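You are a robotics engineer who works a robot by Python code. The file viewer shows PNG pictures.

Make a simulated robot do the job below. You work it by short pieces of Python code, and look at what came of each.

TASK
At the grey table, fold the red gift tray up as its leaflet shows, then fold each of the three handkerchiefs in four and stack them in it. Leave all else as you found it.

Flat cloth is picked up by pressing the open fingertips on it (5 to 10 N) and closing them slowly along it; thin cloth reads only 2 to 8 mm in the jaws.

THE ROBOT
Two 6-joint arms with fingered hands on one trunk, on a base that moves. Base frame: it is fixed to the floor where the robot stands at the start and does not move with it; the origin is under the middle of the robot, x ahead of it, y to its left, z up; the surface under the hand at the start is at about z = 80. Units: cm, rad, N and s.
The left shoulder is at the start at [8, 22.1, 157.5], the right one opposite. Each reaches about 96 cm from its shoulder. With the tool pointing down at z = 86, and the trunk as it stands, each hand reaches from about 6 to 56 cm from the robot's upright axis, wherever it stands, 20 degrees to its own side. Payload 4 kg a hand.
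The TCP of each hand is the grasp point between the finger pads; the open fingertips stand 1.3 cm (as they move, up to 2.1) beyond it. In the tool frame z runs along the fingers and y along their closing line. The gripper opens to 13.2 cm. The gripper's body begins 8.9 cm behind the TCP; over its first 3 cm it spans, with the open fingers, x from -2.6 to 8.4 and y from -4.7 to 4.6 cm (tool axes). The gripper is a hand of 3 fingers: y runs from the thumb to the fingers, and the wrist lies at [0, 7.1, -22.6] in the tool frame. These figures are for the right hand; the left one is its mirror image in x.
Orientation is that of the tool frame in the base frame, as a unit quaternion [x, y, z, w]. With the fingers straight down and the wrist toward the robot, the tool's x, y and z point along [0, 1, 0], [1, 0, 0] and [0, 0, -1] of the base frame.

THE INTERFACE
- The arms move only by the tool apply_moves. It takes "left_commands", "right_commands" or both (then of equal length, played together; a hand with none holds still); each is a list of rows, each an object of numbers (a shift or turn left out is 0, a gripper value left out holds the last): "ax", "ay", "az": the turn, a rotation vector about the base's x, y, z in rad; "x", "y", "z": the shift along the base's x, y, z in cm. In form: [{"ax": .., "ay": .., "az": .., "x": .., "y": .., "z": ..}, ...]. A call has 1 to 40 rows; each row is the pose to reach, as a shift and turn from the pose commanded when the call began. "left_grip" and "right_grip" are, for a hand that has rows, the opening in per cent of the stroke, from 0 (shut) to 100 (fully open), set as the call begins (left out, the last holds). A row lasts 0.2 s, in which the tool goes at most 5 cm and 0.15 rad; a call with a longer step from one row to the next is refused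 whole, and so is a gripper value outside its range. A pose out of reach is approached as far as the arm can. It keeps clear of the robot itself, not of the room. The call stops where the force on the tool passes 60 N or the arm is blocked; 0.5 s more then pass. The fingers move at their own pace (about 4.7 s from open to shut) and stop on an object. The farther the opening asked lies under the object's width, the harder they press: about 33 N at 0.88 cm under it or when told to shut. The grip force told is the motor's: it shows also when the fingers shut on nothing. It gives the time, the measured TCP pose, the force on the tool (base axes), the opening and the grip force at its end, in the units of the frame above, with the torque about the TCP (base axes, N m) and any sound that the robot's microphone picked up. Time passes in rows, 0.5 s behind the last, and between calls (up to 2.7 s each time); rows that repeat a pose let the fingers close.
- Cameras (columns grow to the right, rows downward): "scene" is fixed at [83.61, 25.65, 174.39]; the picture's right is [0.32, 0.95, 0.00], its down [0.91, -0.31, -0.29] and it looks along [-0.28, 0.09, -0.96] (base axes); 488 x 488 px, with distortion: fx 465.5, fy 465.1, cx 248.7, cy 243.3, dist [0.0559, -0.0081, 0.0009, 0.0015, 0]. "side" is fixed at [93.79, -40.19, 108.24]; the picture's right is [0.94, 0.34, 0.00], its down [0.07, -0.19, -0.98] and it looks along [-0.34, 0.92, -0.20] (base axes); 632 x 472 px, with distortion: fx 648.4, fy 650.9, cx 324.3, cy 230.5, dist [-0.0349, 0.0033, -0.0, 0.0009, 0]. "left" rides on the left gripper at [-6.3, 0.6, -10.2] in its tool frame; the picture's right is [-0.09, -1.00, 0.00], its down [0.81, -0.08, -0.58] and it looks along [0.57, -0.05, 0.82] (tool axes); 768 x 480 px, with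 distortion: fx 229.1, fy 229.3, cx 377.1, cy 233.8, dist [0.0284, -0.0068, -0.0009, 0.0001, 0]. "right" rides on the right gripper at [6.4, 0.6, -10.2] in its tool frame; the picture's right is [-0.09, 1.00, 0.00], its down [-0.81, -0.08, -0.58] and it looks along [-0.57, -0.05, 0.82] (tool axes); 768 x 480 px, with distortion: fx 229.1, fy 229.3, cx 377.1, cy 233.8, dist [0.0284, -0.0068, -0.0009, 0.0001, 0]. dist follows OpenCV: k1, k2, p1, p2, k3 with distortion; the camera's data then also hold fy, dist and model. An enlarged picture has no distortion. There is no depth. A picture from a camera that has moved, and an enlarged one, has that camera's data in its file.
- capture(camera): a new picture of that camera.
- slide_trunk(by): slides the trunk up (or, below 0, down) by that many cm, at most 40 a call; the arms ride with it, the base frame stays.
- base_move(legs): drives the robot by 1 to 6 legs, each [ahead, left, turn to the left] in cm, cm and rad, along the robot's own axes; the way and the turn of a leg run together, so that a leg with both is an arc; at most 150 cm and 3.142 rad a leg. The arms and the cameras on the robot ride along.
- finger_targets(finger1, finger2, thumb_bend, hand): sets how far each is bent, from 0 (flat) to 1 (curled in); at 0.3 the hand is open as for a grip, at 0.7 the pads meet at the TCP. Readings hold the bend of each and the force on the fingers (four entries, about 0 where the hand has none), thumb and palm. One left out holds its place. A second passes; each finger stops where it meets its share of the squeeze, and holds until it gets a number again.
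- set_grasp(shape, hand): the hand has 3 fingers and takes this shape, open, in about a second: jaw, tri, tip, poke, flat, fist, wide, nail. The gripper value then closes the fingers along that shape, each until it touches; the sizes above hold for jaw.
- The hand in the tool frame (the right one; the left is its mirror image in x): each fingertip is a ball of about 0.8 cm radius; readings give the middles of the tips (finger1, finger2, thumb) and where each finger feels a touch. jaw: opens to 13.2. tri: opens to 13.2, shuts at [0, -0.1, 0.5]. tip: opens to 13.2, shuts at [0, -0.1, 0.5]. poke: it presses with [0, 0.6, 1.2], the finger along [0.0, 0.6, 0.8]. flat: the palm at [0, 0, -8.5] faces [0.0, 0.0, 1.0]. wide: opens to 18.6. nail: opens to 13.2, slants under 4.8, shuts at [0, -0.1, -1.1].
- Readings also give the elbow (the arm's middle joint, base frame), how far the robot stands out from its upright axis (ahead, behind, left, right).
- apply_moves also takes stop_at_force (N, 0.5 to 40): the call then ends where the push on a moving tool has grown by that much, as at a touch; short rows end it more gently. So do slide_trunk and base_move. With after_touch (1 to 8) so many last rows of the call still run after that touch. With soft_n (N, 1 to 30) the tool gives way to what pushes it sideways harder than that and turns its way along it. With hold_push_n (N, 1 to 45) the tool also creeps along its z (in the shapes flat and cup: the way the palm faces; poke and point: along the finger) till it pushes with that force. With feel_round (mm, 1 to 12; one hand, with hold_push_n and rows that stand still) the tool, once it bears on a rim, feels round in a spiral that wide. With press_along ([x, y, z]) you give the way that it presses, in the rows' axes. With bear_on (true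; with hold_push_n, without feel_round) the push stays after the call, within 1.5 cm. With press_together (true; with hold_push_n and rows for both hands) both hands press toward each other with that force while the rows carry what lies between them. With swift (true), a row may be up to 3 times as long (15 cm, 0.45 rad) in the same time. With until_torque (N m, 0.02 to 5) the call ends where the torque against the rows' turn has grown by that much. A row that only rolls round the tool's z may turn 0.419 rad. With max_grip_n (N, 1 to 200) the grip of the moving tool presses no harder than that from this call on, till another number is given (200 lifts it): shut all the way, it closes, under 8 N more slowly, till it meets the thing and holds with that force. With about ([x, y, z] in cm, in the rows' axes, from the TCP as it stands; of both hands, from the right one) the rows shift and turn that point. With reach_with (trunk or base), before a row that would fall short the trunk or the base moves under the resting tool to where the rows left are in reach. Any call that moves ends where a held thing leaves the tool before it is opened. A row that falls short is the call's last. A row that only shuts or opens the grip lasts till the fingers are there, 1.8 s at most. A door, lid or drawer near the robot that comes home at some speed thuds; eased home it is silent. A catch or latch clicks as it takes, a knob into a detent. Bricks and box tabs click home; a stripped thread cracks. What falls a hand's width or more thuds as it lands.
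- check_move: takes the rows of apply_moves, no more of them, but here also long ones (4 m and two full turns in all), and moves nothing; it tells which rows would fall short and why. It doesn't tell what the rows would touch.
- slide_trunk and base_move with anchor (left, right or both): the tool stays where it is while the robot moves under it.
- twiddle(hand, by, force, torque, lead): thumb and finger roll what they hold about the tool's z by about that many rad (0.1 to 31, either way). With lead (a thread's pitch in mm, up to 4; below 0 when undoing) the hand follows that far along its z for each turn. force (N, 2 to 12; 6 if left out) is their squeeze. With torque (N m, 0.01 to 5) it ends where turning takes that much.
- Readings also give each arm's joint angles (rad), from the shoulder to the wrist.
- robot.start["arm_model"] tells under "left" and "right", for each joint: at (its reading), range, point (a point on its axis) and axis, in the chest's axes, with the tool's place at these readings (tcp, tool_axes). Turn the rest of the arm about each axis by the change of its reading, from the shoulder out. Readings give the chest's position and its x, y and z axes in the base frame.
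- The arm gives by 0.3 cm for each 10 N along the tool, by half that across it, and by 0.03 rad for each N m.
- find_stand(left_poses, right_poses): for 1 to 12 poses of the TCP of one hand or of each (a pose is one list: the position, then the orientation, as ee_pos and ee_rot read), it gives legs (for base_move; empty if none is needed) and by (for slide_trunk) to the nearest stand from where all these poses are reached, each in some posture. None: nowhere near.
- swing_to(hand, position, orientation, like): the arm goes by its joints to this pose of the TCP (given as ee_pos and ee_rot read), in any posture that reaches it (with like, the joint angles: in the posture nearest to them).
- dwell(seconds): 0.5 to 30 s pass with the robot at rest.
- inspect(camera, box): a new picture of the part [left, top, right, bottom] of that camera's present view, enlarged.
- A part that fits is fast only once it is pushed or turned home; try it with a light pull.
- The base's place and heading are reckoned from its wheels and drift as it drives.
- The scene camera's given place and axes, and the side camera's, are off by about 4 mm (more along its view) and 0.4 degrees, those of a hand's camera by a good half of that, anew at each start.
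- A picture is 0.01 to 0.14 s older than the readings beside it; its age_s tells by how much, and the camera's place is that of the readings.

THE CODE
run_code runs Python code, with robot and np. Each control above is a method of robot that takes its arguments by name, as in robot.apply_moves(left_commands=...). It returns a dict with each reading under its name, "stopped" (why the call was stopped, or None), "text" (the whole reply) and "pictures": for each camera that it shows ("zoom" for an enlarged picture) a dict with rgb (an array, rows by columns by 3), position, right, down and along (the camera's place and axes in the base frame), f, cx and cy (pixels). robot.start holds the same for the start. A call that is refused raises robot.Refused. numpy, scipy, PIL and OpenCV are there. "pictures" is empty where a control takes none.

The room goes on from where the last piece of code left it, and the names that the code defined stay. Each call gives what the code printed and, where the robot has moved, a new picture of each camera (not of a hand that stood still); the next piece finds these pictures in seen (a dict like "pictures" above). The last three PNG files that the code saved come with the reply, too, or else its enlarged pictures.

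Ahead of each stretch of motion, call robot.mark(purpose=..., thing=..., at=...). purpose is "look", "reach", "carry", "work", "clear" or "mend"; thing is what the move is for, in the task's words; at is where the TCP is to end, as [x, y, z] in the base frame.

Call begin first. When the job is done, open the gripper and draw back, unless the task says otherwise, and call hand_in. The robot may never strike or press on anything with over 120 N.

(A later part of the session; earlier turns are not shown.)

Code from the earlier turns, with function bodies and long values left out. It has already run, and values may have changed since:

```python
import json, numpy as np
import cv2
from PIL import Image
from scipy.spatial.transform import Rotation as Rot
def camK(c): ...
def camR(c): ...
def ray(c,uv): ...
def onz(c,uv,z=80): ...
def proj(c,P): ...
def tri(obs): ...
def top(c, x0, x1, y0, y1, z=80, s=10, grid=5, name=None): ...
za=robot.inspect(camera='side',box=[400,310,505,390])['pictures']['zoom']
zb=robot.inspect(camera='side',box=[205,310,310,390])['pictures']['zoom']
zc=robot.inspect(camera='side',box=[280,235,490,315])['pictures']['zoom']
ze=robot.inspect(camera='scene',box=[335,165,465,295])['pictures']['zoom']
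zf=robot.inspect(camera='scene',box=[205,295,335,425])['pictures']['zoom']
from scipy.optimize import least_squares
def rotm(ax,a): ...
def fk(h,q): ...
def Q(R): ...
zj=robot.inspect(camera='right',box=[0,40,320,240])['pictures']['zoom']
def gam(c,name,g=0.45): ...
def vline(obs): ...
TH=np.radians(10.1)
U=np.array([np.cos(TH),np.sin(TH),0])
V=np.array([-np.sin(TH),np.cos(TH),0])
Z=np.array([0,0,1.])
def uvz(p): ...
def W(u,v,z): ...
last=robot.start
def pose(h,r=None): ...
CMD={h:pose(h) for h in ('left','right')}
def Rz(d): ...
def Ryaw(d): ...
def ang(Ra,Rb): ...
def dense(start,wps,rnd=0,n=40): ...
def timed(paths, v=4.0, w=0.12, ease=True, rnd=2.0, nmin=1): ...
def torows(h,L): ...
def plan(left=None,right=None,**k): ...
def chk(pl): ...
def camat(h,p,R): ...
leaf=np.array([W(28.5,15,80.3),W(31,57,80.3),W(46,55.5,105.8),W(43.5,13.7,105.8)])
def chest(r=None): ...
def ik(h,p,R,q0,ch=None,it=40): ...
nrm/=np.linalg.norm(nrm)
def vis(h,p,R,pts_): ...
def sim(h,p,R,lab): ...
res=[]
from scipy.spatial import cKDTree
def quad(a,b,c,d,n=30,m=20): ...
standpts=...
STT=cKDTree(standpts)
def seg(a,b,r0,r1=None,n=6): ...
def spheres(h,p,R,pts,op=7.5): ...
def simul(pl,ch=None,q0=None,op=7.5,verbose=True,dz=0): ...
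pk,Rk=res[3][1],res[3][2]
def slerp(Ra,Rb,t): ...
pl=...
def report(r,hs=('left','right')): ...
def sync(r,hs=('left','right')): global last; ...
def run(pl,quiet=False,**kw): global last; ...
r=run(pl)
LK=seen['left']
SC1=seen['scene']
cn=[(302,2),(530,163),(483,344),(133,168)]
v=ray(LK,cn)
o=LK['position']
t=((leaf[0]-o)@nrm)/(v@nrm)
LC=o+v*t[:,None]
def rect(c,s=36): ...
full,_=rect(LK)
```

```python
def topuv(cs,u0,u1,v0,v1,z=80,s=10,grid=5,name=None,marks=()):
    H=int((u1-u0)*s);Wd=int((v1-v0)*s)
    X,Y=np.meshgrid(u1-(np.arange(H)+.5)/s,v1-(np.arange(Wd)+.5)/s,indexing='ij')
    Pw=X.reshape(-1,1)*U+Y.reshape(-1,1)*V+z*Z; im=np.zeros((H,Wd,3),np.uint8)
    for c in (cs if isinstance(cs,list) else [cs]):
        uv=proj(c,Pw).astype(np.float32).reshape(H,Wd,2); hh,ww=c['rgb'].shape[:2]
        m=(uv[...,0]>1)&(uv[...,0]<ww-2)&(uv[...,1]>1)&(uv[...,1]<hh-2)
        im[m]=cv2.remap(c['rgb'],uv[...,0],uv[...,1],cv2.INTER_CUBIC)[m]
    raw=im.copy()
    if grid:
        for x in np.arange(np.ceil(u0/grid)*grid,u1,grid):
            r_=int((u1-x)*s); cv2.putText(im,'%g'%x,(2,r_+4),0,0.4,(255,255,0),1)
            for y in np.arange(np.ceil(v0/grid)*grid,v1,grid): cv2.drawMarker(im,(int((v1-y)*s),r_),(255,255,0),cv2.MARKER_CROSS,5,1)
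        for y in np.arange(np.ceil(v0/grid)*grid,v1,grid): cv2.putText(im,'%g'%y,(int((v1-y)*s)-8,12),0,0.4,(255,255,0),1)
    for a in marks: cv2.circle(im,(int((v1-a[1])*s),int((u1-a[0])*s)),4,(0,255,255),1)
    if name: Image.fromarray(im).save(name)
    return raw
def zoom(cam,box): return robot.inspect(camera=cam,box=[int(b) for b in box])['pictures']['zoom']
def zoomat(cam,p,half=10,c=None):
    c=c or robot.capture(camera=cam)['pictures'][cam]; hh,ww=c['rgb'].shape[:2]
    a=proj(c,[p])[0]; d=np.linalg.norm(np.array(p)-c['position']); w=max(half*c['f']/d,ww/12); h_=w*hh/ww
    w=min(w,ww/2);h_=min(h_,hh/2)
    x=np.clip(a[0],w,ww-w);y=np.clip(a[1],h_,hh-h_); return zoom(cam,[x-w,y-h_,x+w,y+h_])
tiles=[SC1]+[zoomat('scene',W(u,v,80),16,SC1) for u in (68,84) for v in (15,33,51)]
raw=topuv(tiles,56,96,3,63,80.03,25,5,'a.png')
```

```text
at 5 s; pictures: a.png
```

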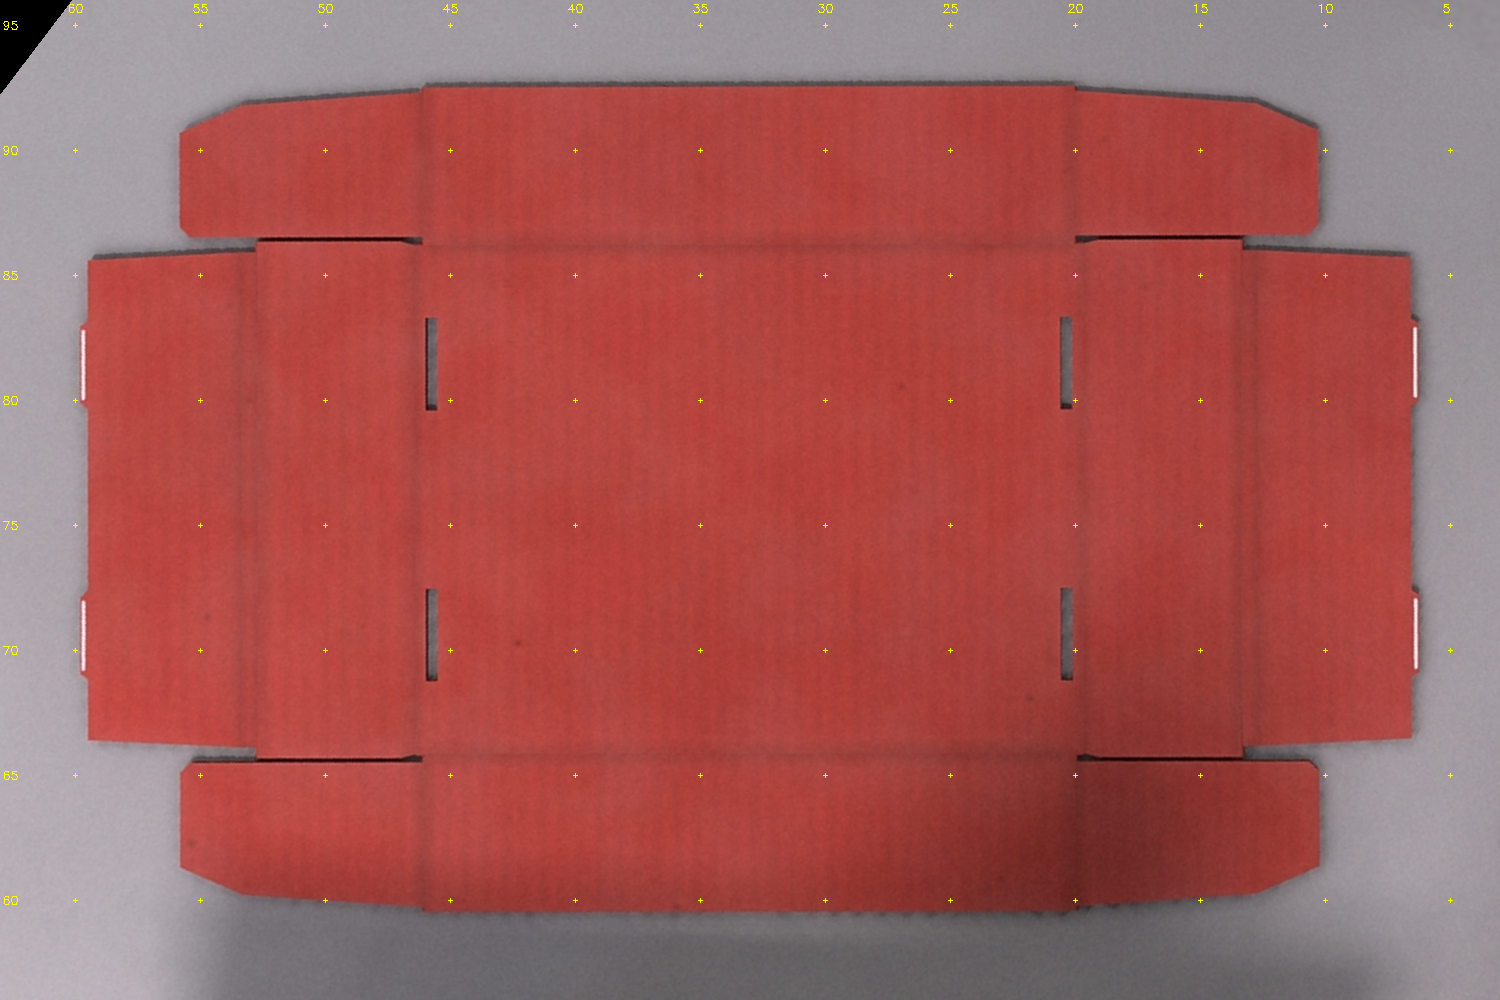

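```python
zi=zoom('scene',[0,0,200,200]); gam(zi,'a.png',0.6)
zl=zoom('left',[300,0,620,200]); gam(zl,'b.png',0.6)
zm=zoom('left',[450,100,768,480]); gam(zm,'c.png',0.7)
```

```text
at 5 s; pictures: a.png, b.png, c.png
```

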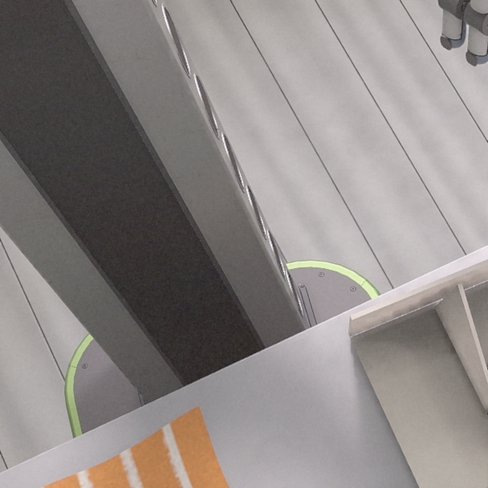

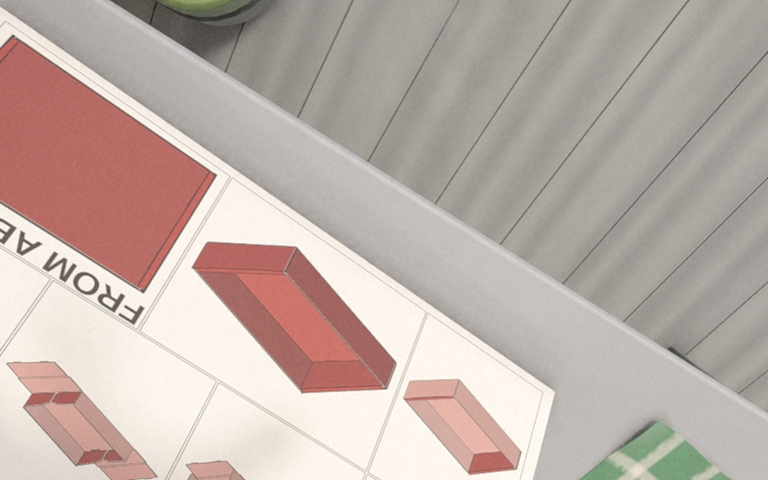

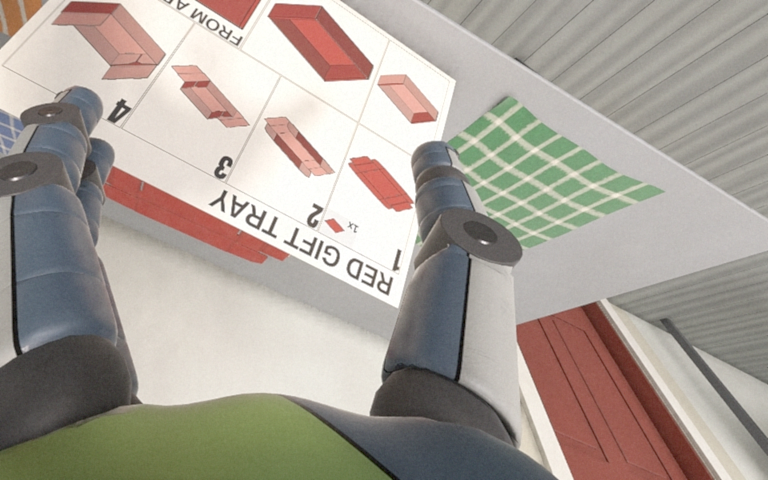

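```python
def at_x(c,uvs,x):
    v=ray(c,uvs); o=c['position']; return (o+v*((x-o[0])/v[:,0])[:,None])
for x in (0,-4,-8,-12):
    print(x,at_x(zi,[(0,228),(0,137),(65,0),(140,0)],x)[:,1],at_x(zj,[(368,347),(322,297),(220,180),(150,98)],x)[:,1])
def Rt(phi,fu=0,fv=0):
    # tool down with tool y at table azimuth phi; tool z leaned fu deg toward +u and fv deg toward +v
    return rotm(U,np.radians(fv))@rotm(V,-np.radians(fu))@Ryaw(phi+np.degrees(TH))
def chs(u,v,z): return (W(u,v,z)+0.5*U,rotm(Z,TH))
def best(h,p,R,ch,op=3):
    out=None
    for j7 in (-2.6,0,2.6):
        q,e,mg,pts=ik(h,p,R,[0,0.7,0,0.7,0,-1.2,j7],ch)
        if q[6]>np.pi or q[6]<-np.pi: continue
        C,rr=spheres(h,p,R,pts,op); t=(e,mg.min(),int(mg.argmin()),(STT.query(C)[0]-rr).min(),q)
        if out is None or (t[0]<1e-3,t[1])>(out[0]<1e-3,out[1]): out=t
    return out
keys=[('R near',"right",W(61.5,27,81),Rt(0)),('R far thumb',"right",W(90.5,27,81),Rt(178)),('R far fing',"right",W(90.5,27,81),Rt(0)),('R end',"right",W(76,8,81),Rt(-90)),('R end2',"right",W(76,8,81),Rt(90)),('R pinch',"right",W(76,20,84),Rt(90)),('L hold',"left",W(76,42,81),Rt(90,0,-15)),('L hold2',"left",W(76,42,81),Rt(-90,0,-25)),('L hold3',"left",W(76,42,81),Rt(0,0,-20))]
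for ur,zr in ((20,150),(24,152),(24,157),(27,154)):
    print('stand',ur,zr)
    for n,h,p,R in keys:
        t=best(h,p,R,chs(ur,33,zr)); print('  ',n,'err %.3f margin %.2f j%d clear %.1f'%t[:4],t[4])
```

```text
0 [-9.29 -3.68  7.64 13.1 ] [-10.06  -4.38   6.18  12.03]
-4 [-10.96  -5.08   6.78  12.5 ] [-11.34  -5.26   6.03  12.28]
-8 [-12.63  -6.49   5.92  11.9 ] [-12.61  -6.14   5.87  12.53]
-12 [-14.3   -7.89   5.06  11.3 ] [-13.88  -7.02   5.71  12.77]
stand 20 150
   R near err 0.000 margin -0.01 j5 clear -1.9 [-0.38  0.19  0.    1.18  0.27 -2.02  0.42]
   R far thumb err 0.113 margin 0.32 j3 clear 18.6 [-0.29  0.72  0.    0.36 -0.36 -0.44 -2.57]
   R far fing err 0.381 margin 0.17 j5 clear 21.3 [-0.23  0.72  0.    0.54  0.14 -1.84  0.22]
   R end err 0.000 margin 0.52 j5 clear 6.2 [ 0.2   0.37  0.    0.92  0.68 -1.49  1.24]
   R end2 err 0.000 margin 0.58 j5 clear 3.1 [-0.09  0.34  0.    0.97 -0.7  -1.43 -1.34]
   R pinch err 0.000 margin 0.38 j5 clear 4.3 [-0.33  0.39  0.    0.98 -0.66 -1.63 -1.2 ]
   L hold err 0.000 margin 0.65 j5 clear 2.2 [-0.01  0.38  0.    0.83  0.99 -1.36  1.27]
   L hold2 err 0.000 margin 0.62 j5 clear 2.3 [-0.2   0.36  0.    0.97 -0.26 -1.39 -1.31]
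   L hold3 err 0.051 margin 0.27 j3 clear 17.1 [-0.1   0.71  0.    0.3   0.33 -1.71 -0.11]
stand 24 152
   R near err 0.000 margin 0.03 j5 clear -0.8 [-0.42  0.1   0.    1.24  0.29 -1.98  0.44]
   R far thumb err 0.019 margin 0.10 j3 clear 17.5 [-0.31  0.77  0.    0.13 -0.74 -0.31 -2.16]
   R far fing err 0.361 margin 0.11 j3 clear 18.8 [-0.24  0.87  0.    0.15  0.14 -1.66  0.19]
   R end err 0.000 margin 0.52 j5 clear 6.2 [ 0.22  0.26  0.    1.02  0.68 -1.49  1.22]
   R end2 err 0.000 margin 0.58 j5 clear 3.5 [-0.1   0.23  0.    1.07 -0.7  -1.42 -1.32]
   R pinch err 0.000 margin 0.37 j5 clear 4.6 [-0.35  0.28  0.    1.08 -0.65 -1.64 -1.17]
   L hold err 0.000 margin 0.65 j5 clear 2.4 [-0.01  0.26  0.    0.93  1.   -1.36  1.27]
   L hold2 err 0.000 margin 0.62 j5 clear 2.6 [-0.22  0.25  0.    1.07 -0.26 -1.38 -1.29]
   L hold3 err 0.000 margin 0.28 j5 clear 12.9 [-0.1   0.58  0.    0.45  0.34 -1.73 -0.09]
stand 24 157
   R near err 0.000 margin 0.20 j5 clear 3.1 [-0.42  0.17  0.    0.98  0.27 -1.8   0.39]
   R far thumb err 0.174 margin 0.42 j6 clear 19.3 [-0.31  0.54  0.    0.5  -0.32 -0.4  -2.58]
   R far fing err 0.426 margin 0.24 j5 clear 24.7 [-0.24  0.64  0.    0.52  0.15 -1.76  0.24]
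   R end err 0.000 margin 0.66 j3 clear 11.7 [ 0.22  0.37  0.    0.7   0.7  -1.32  1.08]
   R end2 err 0.000 margin 0.72 j3 clear 8.8 [-0.1   0.33  0.    0.76 -0.74 -1.27 -1.18]
   R pinch err 0.000 margin 0.53 j5 clear 9.7 [-0.35  0.36  0.    0.81 -0.65 -1.48 -1.05]
   L hold err 0.000 margin 0.47 j3 clear 8.9 [-0.01  0.42  0.    0.5   1.06 -1.22  1.02]
   L hold2 err 0.000 margin 0.73 j3 clear 7.7 [-0.22  0.34  0.    0.77 -0.27 -1.18 -1.24]
   L hold3 err 0.116 margin 0.09 j3 clear 13.4 [-0.1   0.69  0.    0.13  0.32 -1.52 -0.16]
stand 27 154
   R near err 0.000 margin 0.09 j5 clear 0.6 [-0.45  0.04  0.    1.24  0.3  -1.92  0.46]
   R far thumb err 0.000 margin 0.33 j3 clear 17.7 [-0.33  0.62  0.    0.36 -0.64 -0.39 -2.25]
   R far fing err 0.328 margin 0.26 j3 clear 28.2 [-0.25  0.76  0.    0.29  0.14 -1.7   0.21]
   R end err 0.000 margin 0.54 j5 clear 7.0 [ 0.24  0.19  0.    1.05  0.68 -1.47  1.19]
   R end2 err 0.000 margin 0.61 j5 clear 4.6 [-0.1   0.16  0.    1.09 -0.71 -1.4  -1.29]
   R pinch err 0.000 margin 0.38 j5 clear 5.8 [-0.38  0.21  0.    1.12 -0.64 -1.62 -1.13]
   L hold err 0.000 margin 0.67 j5 clear 3.5 [-0.01  0.2   0.    0.96  1.   -1.33  1.23]
   L hold2 err 0.000 margin 0.66 j5 clear 3.6 [-0.24  0.18  0.    1.1  -0.26 -1.35 -1.27]
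   L hold3 err 0.000 margin 0.27 j5 clear 12.6 [-0.11  0.48  0.    0.57  0.34 -1.74 -0.08]
at 5 s; pictures: none, as the robot has not moved
```

```python
x0,y0,h0=last['robot x, y, heading']
goal=W(27.5,33,0); dth=TH-h0
d=rotm(Z,-h0-dth/2)@(goal-np.array([x0,y0,0]))
print(d,dth)
A=rotm(Z,dth); robot.mark(purpose='reach',thing='red gift tray',at=list(goal+A@(CMD['right'][0]-np.array([x0,y0,0]))))
r=robot.base_move(legs=[[float(d[0]),float(d[1]),float(dth)]]); sync(r); report(r)
print(r['robot x, y, heading'],uvz([*r['robot x, y, heading'][:2],0]),r['chest position'],r['chest axes'])
```

```text
[24.68 35.38  0.  ] 0.17227825445142728
t 8.5 stopped: None
left uvz [ 52.84  74.21 112.54] F(uvz) [-0.45 -0.83 -0.5 ] open 13.19 gf 0.1 ff [0.1, 0.1, 0.0, 0.1, 0.1, 0.0] dev [0. 0. 0.]
right uvz [86.13 34.98 99.72] F(uvz) [ 0.36 -0.27  0.7 ] open 13.19 gf 0.1 ff [0.0, 0.0, 0.0, 0.0, 0.0, 0.0] dev [0. 0. 0.]
[22.23, 37.86, 0.169] [28.52 33.37  0.  ] [22.58, 38.22, 157.51] [[0.9861, 0.1663, -0.0027], [-0.1663, 0.9861, -0.002], [0.0023, 0.0024, 1.0]]
at 9 s; pictures: scene, right, left, side
```

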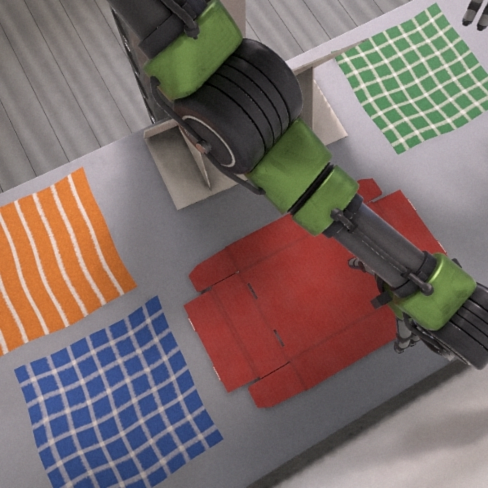

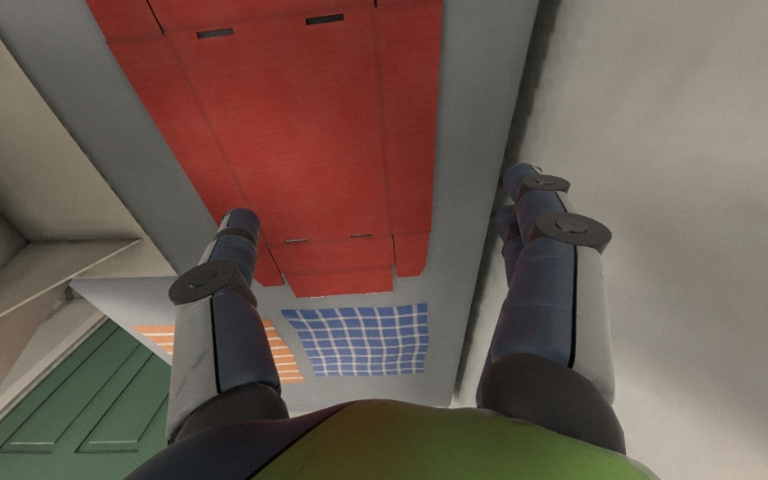

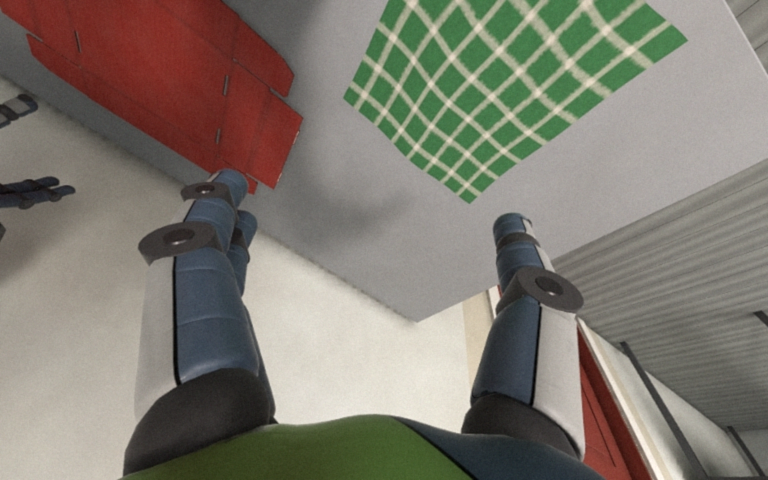

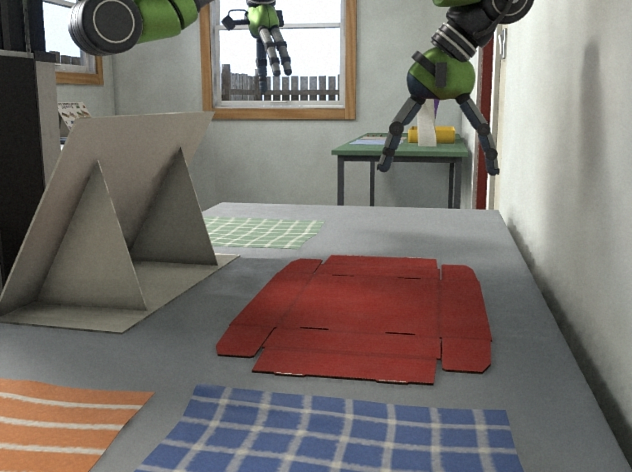

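```python
def tips(h,r=None):
    r=r or last; p,R=pose(h,r); return p+np.array(r[h+'_fingertips'])@R.T
c=seen['right']; zr1=zoom('right',[90,0,460,231]); zr2=zoom('right',[230,190,450,327])
topuv([c,zr1,zr2],56,96,3,63,80.03,25,5,'a.png')
def overlay(c,pts,name,rad=0.8):
    im=c['rgb'].copy()
    for p in np.array(pts).reshape(-1,3):
        a=proj(c,[p])[0]; d=(p-c['position'])@c['along']
        cv2.circle(im,tuple((a*8).astype(int)),int(8*rad*c['f']/d),(0,255,255),1,cv2.LINE_AA,3)
    Image.fromarray(im).save(name)
zz=zoomat('side',CMD['right'][0]+4*Z,11,seen['side']); overlay(zz,tips('right'),'b.png')
zz2=zoomat('scene',CMD['right'][0],11,seen['scene']); overlay(zz2,tips('right'),'c.png')
```

```text
at 9 s; pictures: a.png, b.png, c.png
```

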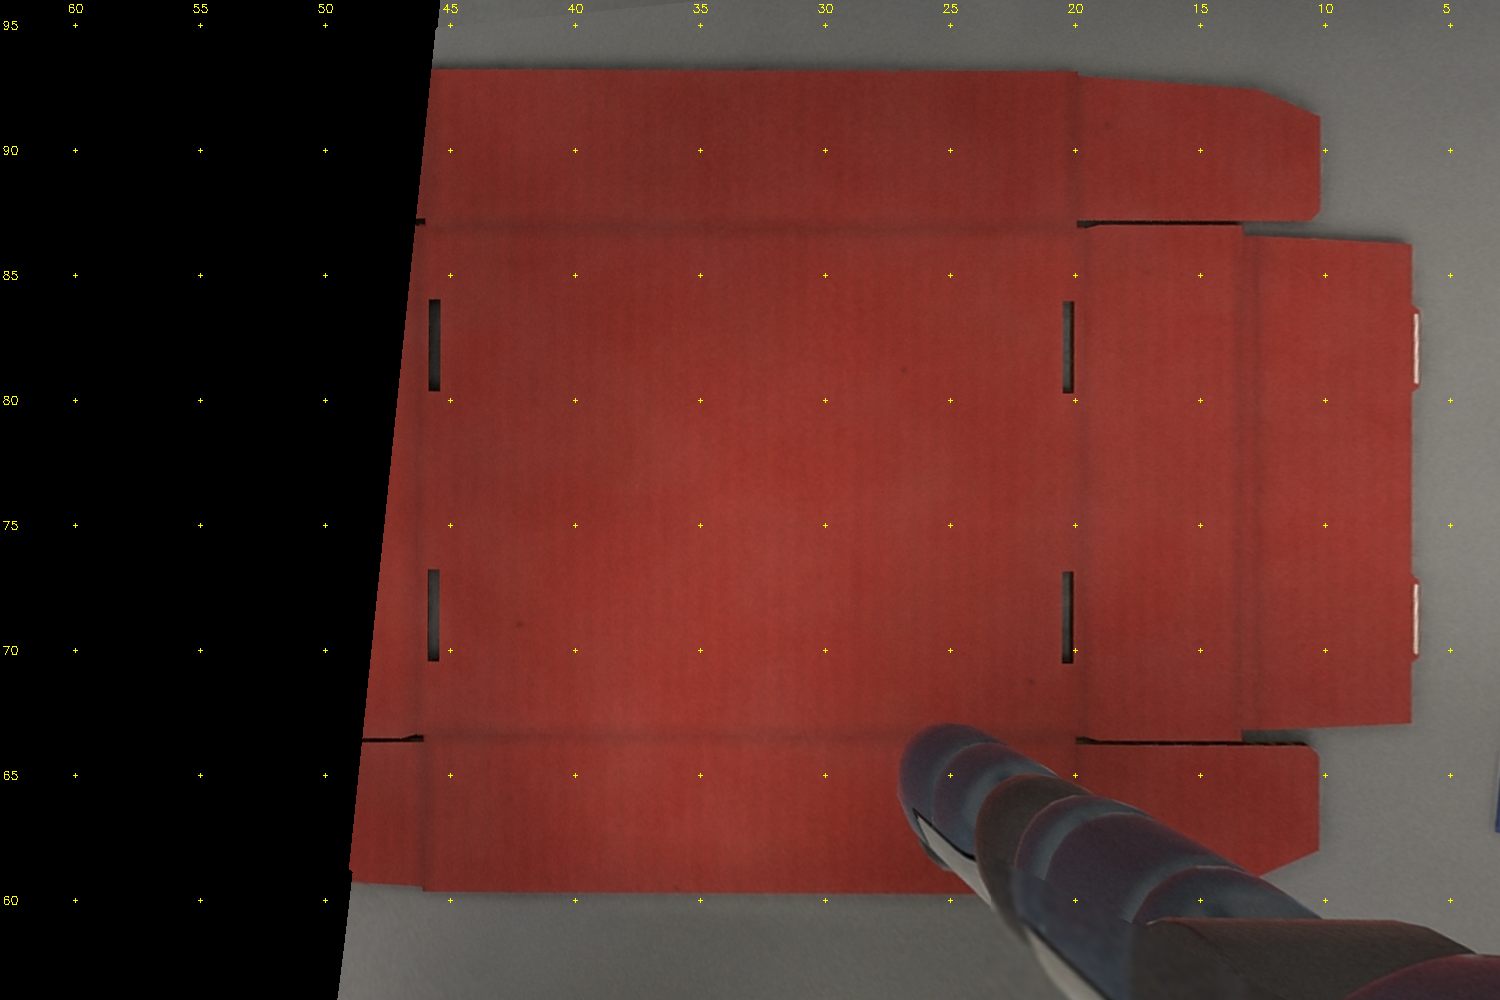

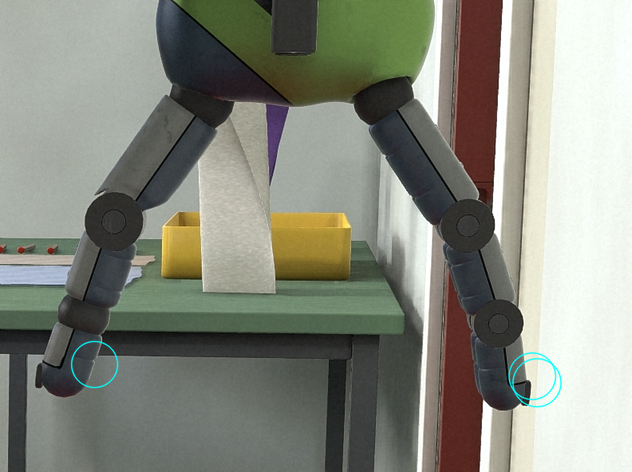

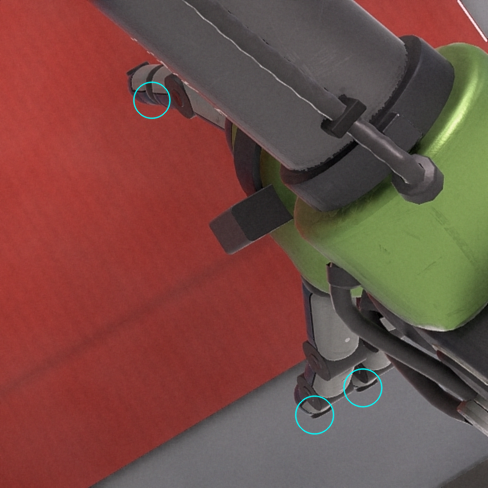

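```python
BC=np.array([76.73,32.98]); BA=np.radians(-0.1); ZB=80.03
def B(a,b,z=None):
    return W(BC[0]+a*np.cos(BA)-b*np.sin(BA),BC[1]+a*np.sin(BA)+b*np.cos(BA),ZB if z is None else z)
mod={'earFR c':B(14.65,-22.78),'wallFR':B(16.48,-13.05),'endFR':B(10.33,-19.72),'innerFR':B(9.57,-26.47),'innerNR':B(-9.57,-26.47),'earNR c':B(-14.65,-22.78),'wallNR':B(-16.48,-13.05),'endNR':B(-10.33,-19.72),'innerNL':B(-9.57,26.47),'innerFL':B(9.57,26.47),'earNL c':B(-14.65,22.78)}
obs={'side':[(za,(491,364),'earFR c'),(za,(551,179),'wallFR'),(za,(244,286),'endFR'),(za,(204,430),'innerFR'),(zb,(282,354),'innerNR'),(zb,(81,259),'earNR c'),(zb,(149,87),'wallNR'),(zb,(342,217),'endNR'),(zc,(154,176),'innerNL'),(zc,(470,187),'innerFL'),(zc,(61,186),'earNL c')],
'scene':[(zf,(197,424),'earFR c'),(zf,(380,358),'wallFR'),(zf,(207,315),'endFR'),(zf,(85,368),'innerFR'),(ze,(246,93),'innerNL'),(ze,(440,373),'innerFL'),(ze,(145,50),'earNL c')]}
obs={k:[(c,uv,mod[n]) for c,uv,n in v] for k,v in obs.items()}
T=tips('right'); obs['side']+=[(zz,(64,373),T[2]),(zz,(501,385),T[1])]*3
FIX={}
def fixx(c,x):
    c=dict(c); A=Rot.from_rotvec(x[3:]).as_matrix(); c['position']=c['position']+x[:3]
    for k in ('right','down','along'): c[k]=A@c[k]
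    return c
def fitcam(name,ob):
    def f(x):
        e=[]
        for c,uv,p in ob:
            cc=fixx(c,x); v=ray(cc,[uv])[0]; d=p-cc['position']; e+=list((d-v*(d@v))/0.06)
        return np.r_[e,x[:3]/1.0,x[3:]/0.012]
    o=least_squares(f,np.zeros(6)); FIX[name]=o.x; print(name,o.x[:3],np.degrees(o.x[3:]),np.linalg.norm(o.fun[:-6].reshape(-1,3),axis=1)*0.06)
for k in obs: fitcam(k,obs[k])
def cam(name):
    c=robot.capture(camera=name)['pictures'][name]; return fixx(c,FIX[name]) if name in FIX else c
def zat(name,p,half=10):
    z=zoomat(name,p,half,cam(name)); return fixx(z,FIX[name]) if name in FIX else z
def save(c,name): Image.fromarray(c['rgb']).save(name)
overlay(fixx(zz,FIX['side']),T,'b.png'); overlay(fixx(zz2,FIX['scene']),T,'c.png')
standpts=standpts+0.7*U; STT=cKDTree(standpts)
```

```text
side [ 0.65 -0.29  0.42] [-0.17  0.14 -0.31] [0.13 0.11 0.05 0.11 0.1  0.12 0.07 0.04 0.04 0.18 0.11 0.16 0.06 0.16 0.06 0.16 0.06]
scene [-0.13 -0.64 -0.13] [ 0.4  -0.41 -0.19] [0.05 0.07 0.02 0.01 0.01 0.08 0.06]
at 9 s; pictures: b.png, c.png
```

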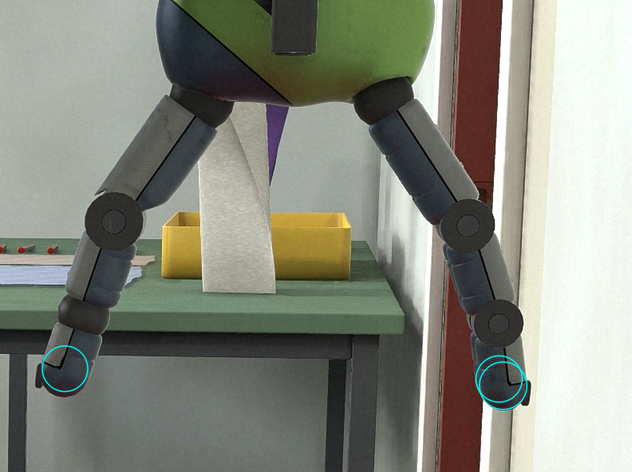

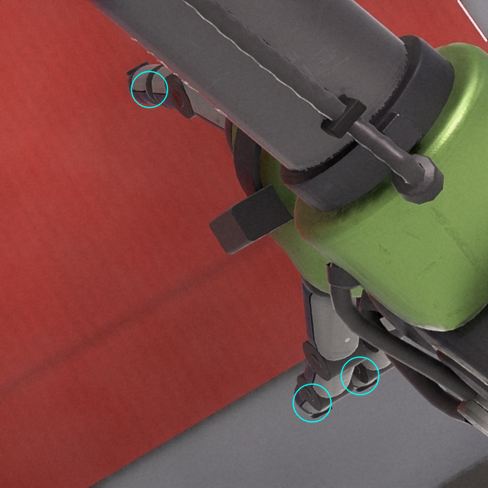

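```python
for v in (22,25):
  for fu,fv in ((0,0),(5,0),(8,0),(5,10)):
    t=best('right',W(62,v,80),Rt(0,fu,fv),chest()); print(v,fu,fv,'err %.3f margin %.2f j%d clear %.1f'%t[:4],t[4])
for u,v,z in ((69,24,86),(65,24,85),(62,24,84)):
    t=best('right',W(u,v,z),Rt(0,5,0),chest()); print(u,v,z,'err %.3f margin %.2f j%d clear %.1f'%t[:4],t[4])
for u in (76.7,79):
  for fv in (0,-8):
    t=best('left',W(u,39,81.3),Rt(90,0,fv),chest(),6); print('L',u,fv,'err %.3f margin %.2f j%d clear %.1f'%t[:4],t[4])
t=best('right',W(91,23,80),Rt(180,-5,0),chest()); print('far','err %.3f margin %.2f j%d clear %.1f'%t[:4],t[4])
pl=plan(left=[(W(66,62,110),Rt(0,35)),(W(76.7,45,95),Rt(75,10)),(W(76.7,39.5,84.5),Rt(90))],
        right=[(W(79,30,95),Rt(0,8)),(W(69,25,89),Rt(0,6)),(W(62,23.5,84),Rt(0,5))],rnd=4)
o=simul(pl); print(o['left'][1]); print(chk(pl)['text'])
```

```text
22 0 0 err 0.000 margin 0.18 j5 clear 1.7 [-0.32  0.02  0.    1.14  0.21 -1.83  0.3 ]
22 5 0 err 0.000 margin 0.24 j5 clear 0.7 [-0.34 -0.04  0.    1.23  0.19 -1.77  0.31]
22 8 0 err 0.000 margin 0.28 j5 clear 0.4 [-0.36 -0.08  0.    1.27  0.18 -1.72  0.33]
22 5 10 err 0.000 margin 0.26 j5 clear 0.4 [-0.22 -0.07  0.    1.24  0.27 -1.75  0.13]
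25 0 0 err 0.000 margin 0.20 j5 clear 2.2 [-0.41  0.05  0.    1.11  0.26 -1.81  0.37]
25 5 0 err 0.000 margin 0.26 j5 clear 1.1 [-0.43 -0.01  0.    1.19  0.24 -1.75  0.39]
25 8 0 err 0.000 margin 0.30 j5 clear 0.6 [-0.44 -0.05  0.    1.24  0.23 -1.71  0.41]
25 5 10 err 0.000 margin 0.28 j5 clear 0.6 [-0.31 -0.05  0.    1.22  0.32 -1.73  0.21]
69 24 86 err 0.000 margin 0.07 j5 clear 5.6 [-0.33  0.09  0.    1.27  0.2  -1.94  0.34]
65 24 85 err 0.000 margin 0.09 j5 clear 3.1 [-0.37 -0.01  0.    1.35  0.22 -1.91  0.37]
62 24 84 err 0.000 margin 0.13 j5 clear 1.7 [-0.4  -0.08  0.    1.39  0.23 -1.88  0.4 ]
L 76.7 0 err 0.000 margin 0.90 j5 clear 6.3 [-0.23  0.2   0.    0.95  0.78 -1.11  1.46]
L 76.7 -8 err 0.000 margin 0.85 j5 clear 6.1 [-0.15  0.2   0.    0.9   0.93 -1.16  1.31]
L 79 0 err 0.000 margin 0.80 j3 clear 8.7 [-0.21  0.28  0.    0.84  0.79 -1.09  1.43]
L 79 -8 err 0.000 margin 0.75 j3 clear 8.7 [-0.14  0.29  0.    0.78  0.94 -1.14  1.27]
far err 0.094 margin 0.24 j6 clear 22.1 [-0.24  0.53  0.    0.45 -0.21 -0.4  -2.76]
left n 26 ikerr 0.000 margin -0.15 (j5 row 7) stand 5.2 (row 23) wall 17.3 q [-0.21  0.14  0.    1.13  0.74 -1.21  1.54]
right n 26 ikerr 0.000 margin -0.07 (j5 row 5) stand 1.7 (row 25) wall 5.2 q [-0.39 -0.08  0.    1.39  0.22 -1.88  0.38]
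arm-arm 5.5 (row 20)
[[ 0.    0.08  3.   13.79 43.77]
 [ 0.    0.05  5.   13.66 42.16]
 [ 0.   -0.01  5.   13.52 40.34]
 [ 0.   -0.06  5.   13.39 38.6 ]
 [ 0.   -0.1   5.   13.27 36.94]
 [ 0.   -0.13  5.   13.15 35.38]
 [ 0.   -0.15  5.   13.04 33.91]
 [ 0.   -0.15  5.   12.69 32.53]
 [ 0.   -0.14  5.   12.02 31.25]
 [ 0.   -0.11  5.   11.73 30.15]
 [ 0.   -0.12  5.   11.77 28.97]
 [ 0.   -0.13  5.   10.95 27.92]
 [ 0.   -0.12  5.   10.06 26.98]
 [ 0.   -0.1   5.    9.21 26.14]
 [ 0.   -0.07  5.    8.44 25.39]
 [ 0.   -0.02  5.    7.76 24.73]
 [ 0.    0.03  5.    7.18 24.15]
 [ 0.    0.09  5.    6.71 23.66]
 [ 0.    0.16  5.    6.35 23.25]
 [ 0.    0.24  5.    6.1  22.71]
 [ 0.    0.32  5.    5.93 21.15]
 [ 0.    0.42  5.    5.63 19.87]
 [ 0.    0.52  5.    5.36 18.83]
 [ 0.    0.64  5.    5.18 18.1 ]
 [ 0.    0.74  5.    5.4  17.56]
 [ 0.    0.8   5.    5.73 17.3 ]]
left hand would fall short: row 4, 5, 6, 7, 8, 9, 10, 11, 12, 13, 14, 15, 16, 17, 18, 19, 20, 21, 22, 23, 24, 25, 26 (row 4: joint 5 at its end (1 is at the shoulder); short by 1.5 cm and 0.087 rad; another posture of the arm reaches the last pose; with reach_with the robot looks for a place from which the rows are in reach)
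right hand would fall short: row 2, 3, 4, 5, 6, 7, 8, 9, 10, 11, 12, 13, 14, 15, 16, 17, 18, 19, 20, 21, 22, 23 (row 2: joint 5 at its end (1 is at the shoulder); short by 1.0 cm and 0.017 rad; another posture of the arm reaches the last pose; with reach_with the robot looks for a place from which the rows are in reach)
left fingertips at the last pose, as now bent (base frame): [[68.4, 59.7, 84.0], [66.0, 59.3, 84.0], [69.8, 44.8, 84.2]]
right fingertips at the last pose, as now bent (base frame): [[63.9, 36.2, 84.3], [64.3, 33.9, 84.3], [49.4, 32.5, 83.1]]
at 9 s; pictures: scene, side
```

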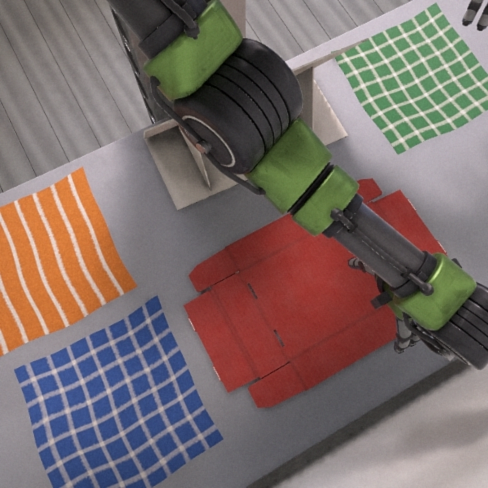

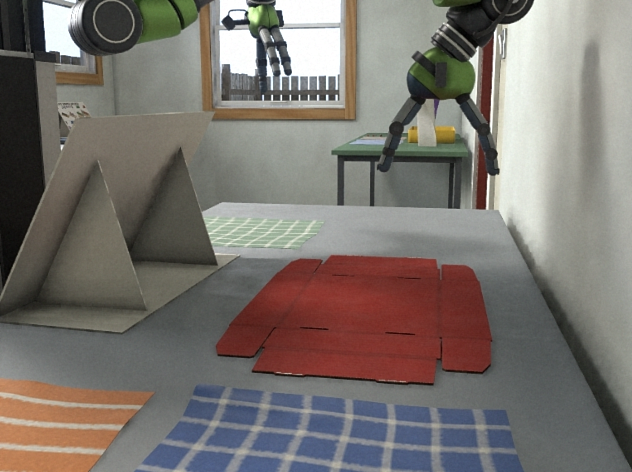

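```python
def jdense(h,wps,n=40,ch=None,start=None,qs=None):
    ch=ch or chest(); st=start or CMD[h]
    q,e,mg,_=ik(h,st[0],st[1],last[h+'_joint angles'] if qs is None else qs,ch); P=[st[0]];Rs=[st[1]]
    for wp in wps:
        p,R=np.array(wp[0],float),wp[1]; mode=wp[2] if len(wp)>2 else 'l'
        R=Rs[-1] if R is None else R
        if mode=='l':
            a,b=dense((P[-1],Rs[-1]),[(p,R)],n=n); P+=list(a[1:]);Rs+=list(b[1:])
            for i in range(5,n+1,5): q=ik(h,a[i],b[i],q,ch)[0]
        else:
            q1=best(h,p,R,ch)[4] if mode=='j' else ik(h,p,R,mode,ch)[0]
            p0,R0=P[-1],Rs[-1]
            def F(qq):
                pp,RR,_,_=fk(h,qq); return ch[1]@pp+ch[0],ch[1]@RR
            e0=p0-F(q)[0]; e1=p-F(q1)[0]
            for k in range(1,n+1):
                t=k/n; pp,RR=F(q+(q1-q)*t); P.append(pp+e0*(1-t)+e1*t); Rs.append(RR if k<n else R)
            q=q1
    return np.array(P),np.array(Rs)
def plan(left=None,right=None,**k):
    ws={h:w for h,w in (('left',left),('right',right)) if w}; N=120
    return timed({h:jdense(h,w,n=N//len(w)) for h,w in ws.items()},**k)
zf1=fixx(zoom('side',[40,0,260,164]),FIX['side'])
q,e,mg,pts=ik('right',*CMD['right'],last['right_joint angles']); C,rr=spheres('right',*CMD['right'],pts)
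def ovs(c,C,rr,name):
    im=c['rgb'].copy()
    for p,r_ in zip(C,rr):
        a=proj(c,[p])[0]; d=(p-c['position'])@c['along']
        if a[0]>-5000: cv2.circle(im,tuple((a*8).astype(int)),int(8*r_*c['f']/d),(0,255,255),1,cv2.LINE_AA,3)
    Image.fromarray(im).save(name)
ovs(zf1,C,rr,'a.png'); ovs(fixx(zoom('scene',[90,0,488,398]),FIX['scene']),C,rr,'b.png')
print(pts[3],last['right_elbow'],q,last['right_joint angles'])
```

```text
[ 58.12  33.13 132.85] [57.8, 32.8, 132.9] [-0.4   0.77  0.    0.6   0.28 -2.01  0.44] [-0.403, 0.759, 0.0, 0.613, 0.283, -2.014, 0.44]
at 9 s; pictures: a.png, b.png
```

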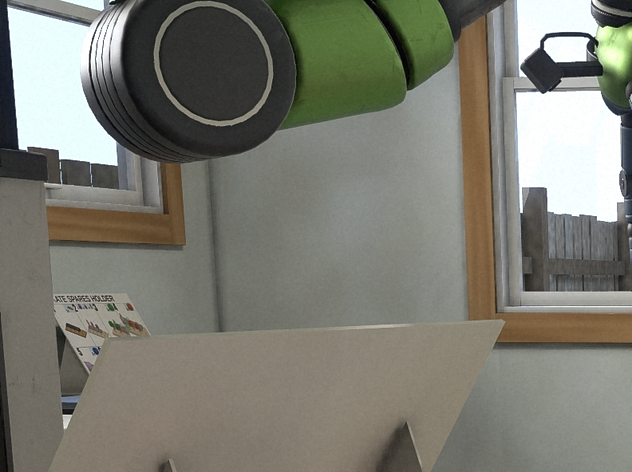

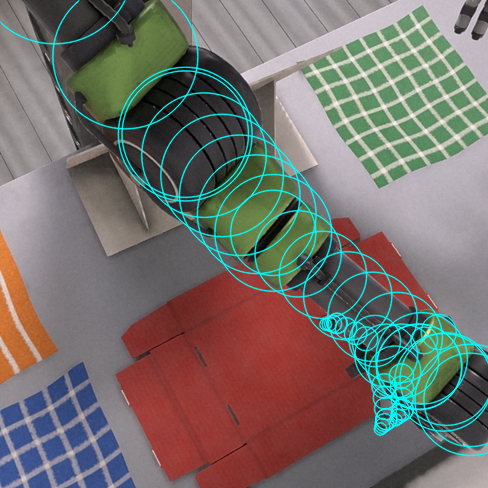

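```python
q,e,mg,pts=ik('left',*CMD['left'],last['left_joint angles']); C,rr=spheres('left',*CMD['left'],pts)
ovs(zf1,C[5:24],rr[5:24],'a.png'); print(uvz(pts),last['left_elbow'])
print(tri([(zf1,(104,338)),(fixx(SC1,FIX['scene']),(144,134))]), uvz(tri([(zf1,(104,338)),(fixx(SC1,FIX['scene']),(144,134))])[0]))
p=pts[3]; print('scale cm/px',((p-zf1['position'])@zf1['along'])/zf1['f'])
zw=fixx(zoom('side',[390,0,550,120]),FIX['side'])
q,e,mg,pts=ik('right',*CMD['right'],last['right_joint angles']); C,rr=spheres('right',*CMD['right'],pts)
ovs(zw,C[18:],rr[18:],'b.png')
```

```text
[[ 36.73  55.53 167.48]
 [ 36.78  55.54 157.12]
 [ 34.14  52.83 146.53]
 [ 30.49  49.05 120.52]
 [ 38.38  57.06 123.29]
 [ 52.04  70.98 135.95]
 [ 50.89  74.16 129.82]] [21.1, 53.1, 121.0]
(array([ 40.91,  22.  , 106.47]), [0.2407811220974709, 0.2407811220974792]) [ 44.13  14.48 106.47]
scale cm/px 0.05929296009255375
at 9 s; pictures: a.png, b.png
```

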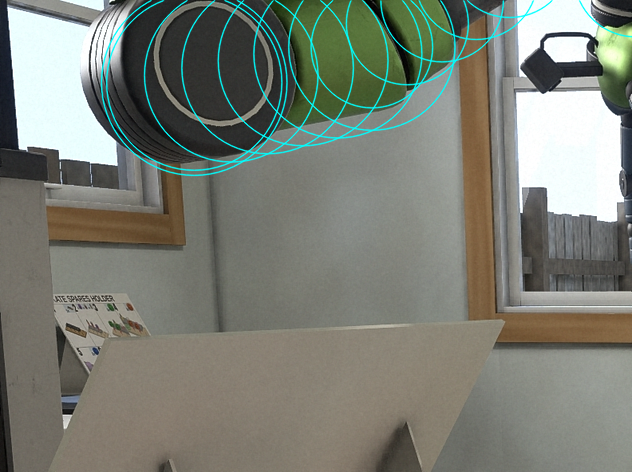

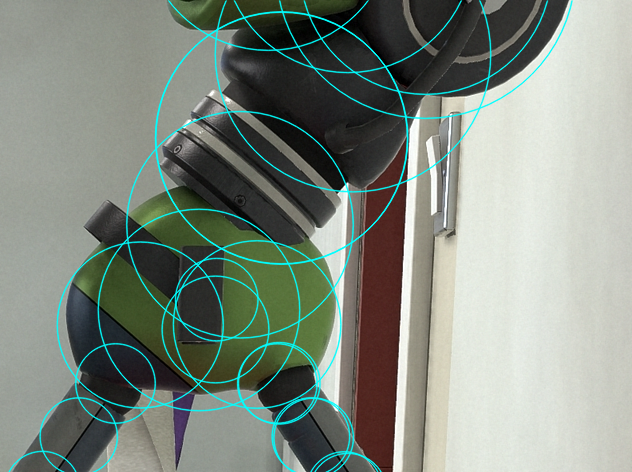

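```python
def spheres(h,p,R,pts,op=7.5):
    sg=1 if h=='right' else -1; T=lambda x,y,z:p+R@np.array([sg*x,y,z])
    f=(pts[5]-pts[4]); f/=np.linalg.norm(f); ax=np.cross(pts[3]-pts[1],f); ax/=np.linalg.norm(ax)
    L=seg(pts[1],pts[3],5.2)+seg(pts[3]-2.5*ax,pts[3]+2.5*ax,5.1,n=3)+seg(pts[3],pts[4],5.1,4.1)+seg(pts[4],pts[4]+2*f,3.9,n=2)+seg(pts[4]+4*f,pts[5]-9*f,3.2,n=8)+seg(pts[5]-6*f,pts[5],4.3,4.8,4)+seg(pts[5],pts[6],4.8,3.8,3)
    L+=seg(pts[6],T(0,0,-11.5),3.8,3.3,3)+[(T(0,2,-11),2.9),(T(0,-2,-11),2.9),(T(7,0.6,-11),2.0),(T(4.5,0.6,-12),1.5)]
    for x,sy in ((1.2,1),(-1.2,1),(0,-1)):
        L+=seg(T(x,sy*2.8,-9),T(x,sy*max(op-1.5,4),-4.5),1.2,1.2,4)+seg(T(x,sy*max(op-1.5,4),-4.5),T(x,sy*op,0.5),1.2,0.8,4)
    return np.array([a for a,b in L]),np.array([b for a,b in L])
for v in (22,25,28):
  for fu in (0,5,8):
    t=best('right',W(62,v,80),Rt(0,fu,0),chest()); print(v,fu,'err %.3f margin %.2f j%d clear %.1f'%t[:4],t[4])
pl=plan(left=[(W(72,55,100),Rt(20,20),'j'),(W(76.7,41,84.5),Rt(90),'j')],
        right=[(W(74,29,91),Rt(0,10),'j'),(W(63,25,84),Rt(0,4),'j')],rnd=4)
o=simul(pl); print(uvz([p for p,R in pl['left']])[::3]); print(chk(pl)['text'])
```

```text
22 0 err 0.000 margin 0.18 j5 clear 2.8 [-0.32  0.02  0.    1.14  0.21 -1.83  0.3 ]
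22 5 err 0.000 margin 0.24 j5 clear 1.8 [-0.34 -0.04  0.    1.23  0.19 -1.77  0.31]
22 8 err 0.000 margin 0.28 j5 clear 1.5 [-0.36 -0.08  0.    1.27  0.18 -1.72  0.33]
25 0 err 0.000 margin 0.20 j5 clear 3.3 [-0.41  0.05  0.    1.11  0.26 -1.81  0.37]
25 5 err 0.000 margin 0.26 j5 clear 2.2 [-0.43 -0.01  0.    1.19  0.24 -1.75  0.39]
25 8 err 0.000 margin 0.30 j5 clear 1.7 [-0.44 -0.05  0.    1.24  0.23 -1.71  0.41]
28 0 err 0.000 margin 0.23 j5 clear 3.8 [-0.48  0.08  0.    1.06  0.3  -1.78  0.44]
28 5 err 0.000 margin 0.28 j5 clear 2.6 [-0.51  0.02  0.    1.15  0.28 -1.72  0.46]
28 8 err 0.000 margin 0.32 j5 clear 2.0 [-0.52 -0.01  0.    1.2   0.27 -1.68  0.48]
left n 26 ikerr 0.000 margin -0.10 (j5 row 13) stand 6.1 (row 20) wall 17.3 q [-0.18  0.14  0.    1.14  0.74 -1.23  1.52]
right n 26 ikerr 0.000 margin -0.01 (j5 row 0) stand 3.3 (row 25) wall 5.3 q [-0.41 -0.03  0.    1.33  0.25 -1.89  0.41]
arm-arm 8.0 (row 25)
[[ 54.26  73.82 112.13]
 [ 62.36  70.65 109.83]
 [ 68.72  66.46 107.42]
 [ 72.21  61.78 104.48]
 [ 72.59  56.91 101.22]
 [ 74.82  52.8   96.56]
 [ 77.17  49.03  91.77]
 [ 77.54  45.22  87.88]
 [ 76.87  41.58  84.91]]
left hand would fall short: row 10, 11, 12, 13, 14, 15 (row 10: joint 5 at its end (1 is at the shoulder); short by 1.0 cm and 0.07 rad; another posture of the arm reaches the last pose; with reach_with the robot looks for a place from which the rows are in reach)
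left fingertips at the last pose, as now bent (base frame): [[68.2, 61.2, 84.0], [65.8, 60.7, 84.0], [69.6, 46.3, 84.2]]
right fingertips at the last pose, as now bent (base frame): [[64.6, 37.9, 84.2], [65.0, 35.5, 84.2], [50.1, 34.1, 83.2]]
at 9 s; pictures: scene, side
```

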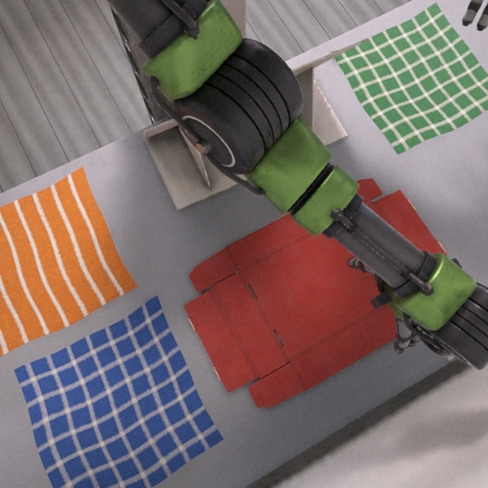

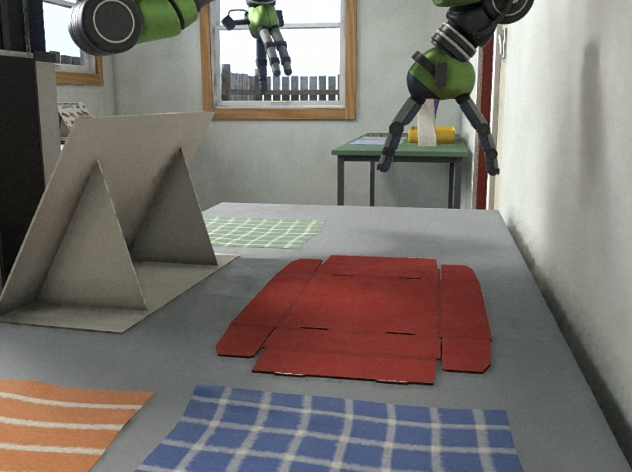

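```python
pl=plan(left=[(W(76.7,41,84),Rt(90),'j')],
        right=[(W(74,29,91),Rt(0,10),'j'),(W(63,25,84),Rt(0,4),'j')],rnd=4)
o=simul(pl); print(uvz([p for p,R in pl['left']])[::3]); print(chk(pl)['text'])
```

```text
left n 28 ikerr 0.000 margin 0.10 (j3 row 0) stand 5.7 (row 19) wall 11.8 q [-0.18  0.14  0.    1.12  0.74 -1.22  1.51]
right n 28 ikerr 0.000 margin -0.01 (j5 row 0) stand 3.3 (row 27) wall 5.4 q [-0.41 -0.03  0.    1.33  0.25 -1.89  0.41]
arm-arm 8.0 (row 27)
[[ 54.48  74.24 111.93]
 [ 64.59  73.17 108.55]
 [ 73.3   70.55 105.71]
 [ 79.51  67.25 102.92]
 [ 83.38  63.62  99.67]
 [ 85.1   59.64  95.94]
 [ 84.89  55.21  92.03]
 [ 83.01  50.34  88.4 ]
 [ 79.79  45.13  85.52]
 [ 76.7   41.    84.  ]]
every row is in reach
left fingertips at the last pose, as now bent (base frame): [[68.2, 61.2, 83.5], [65.8, 60.7, 83.5], [69.6, 46.3, 83.7]]
right fingertips at the last pose, as now bent (base frame): [[64.6, 37.9, 84.2], [65.0, 35.5, 84.2], [50.1, 34.1, 83.2]]
at 9 s; pictures: scene, side
```

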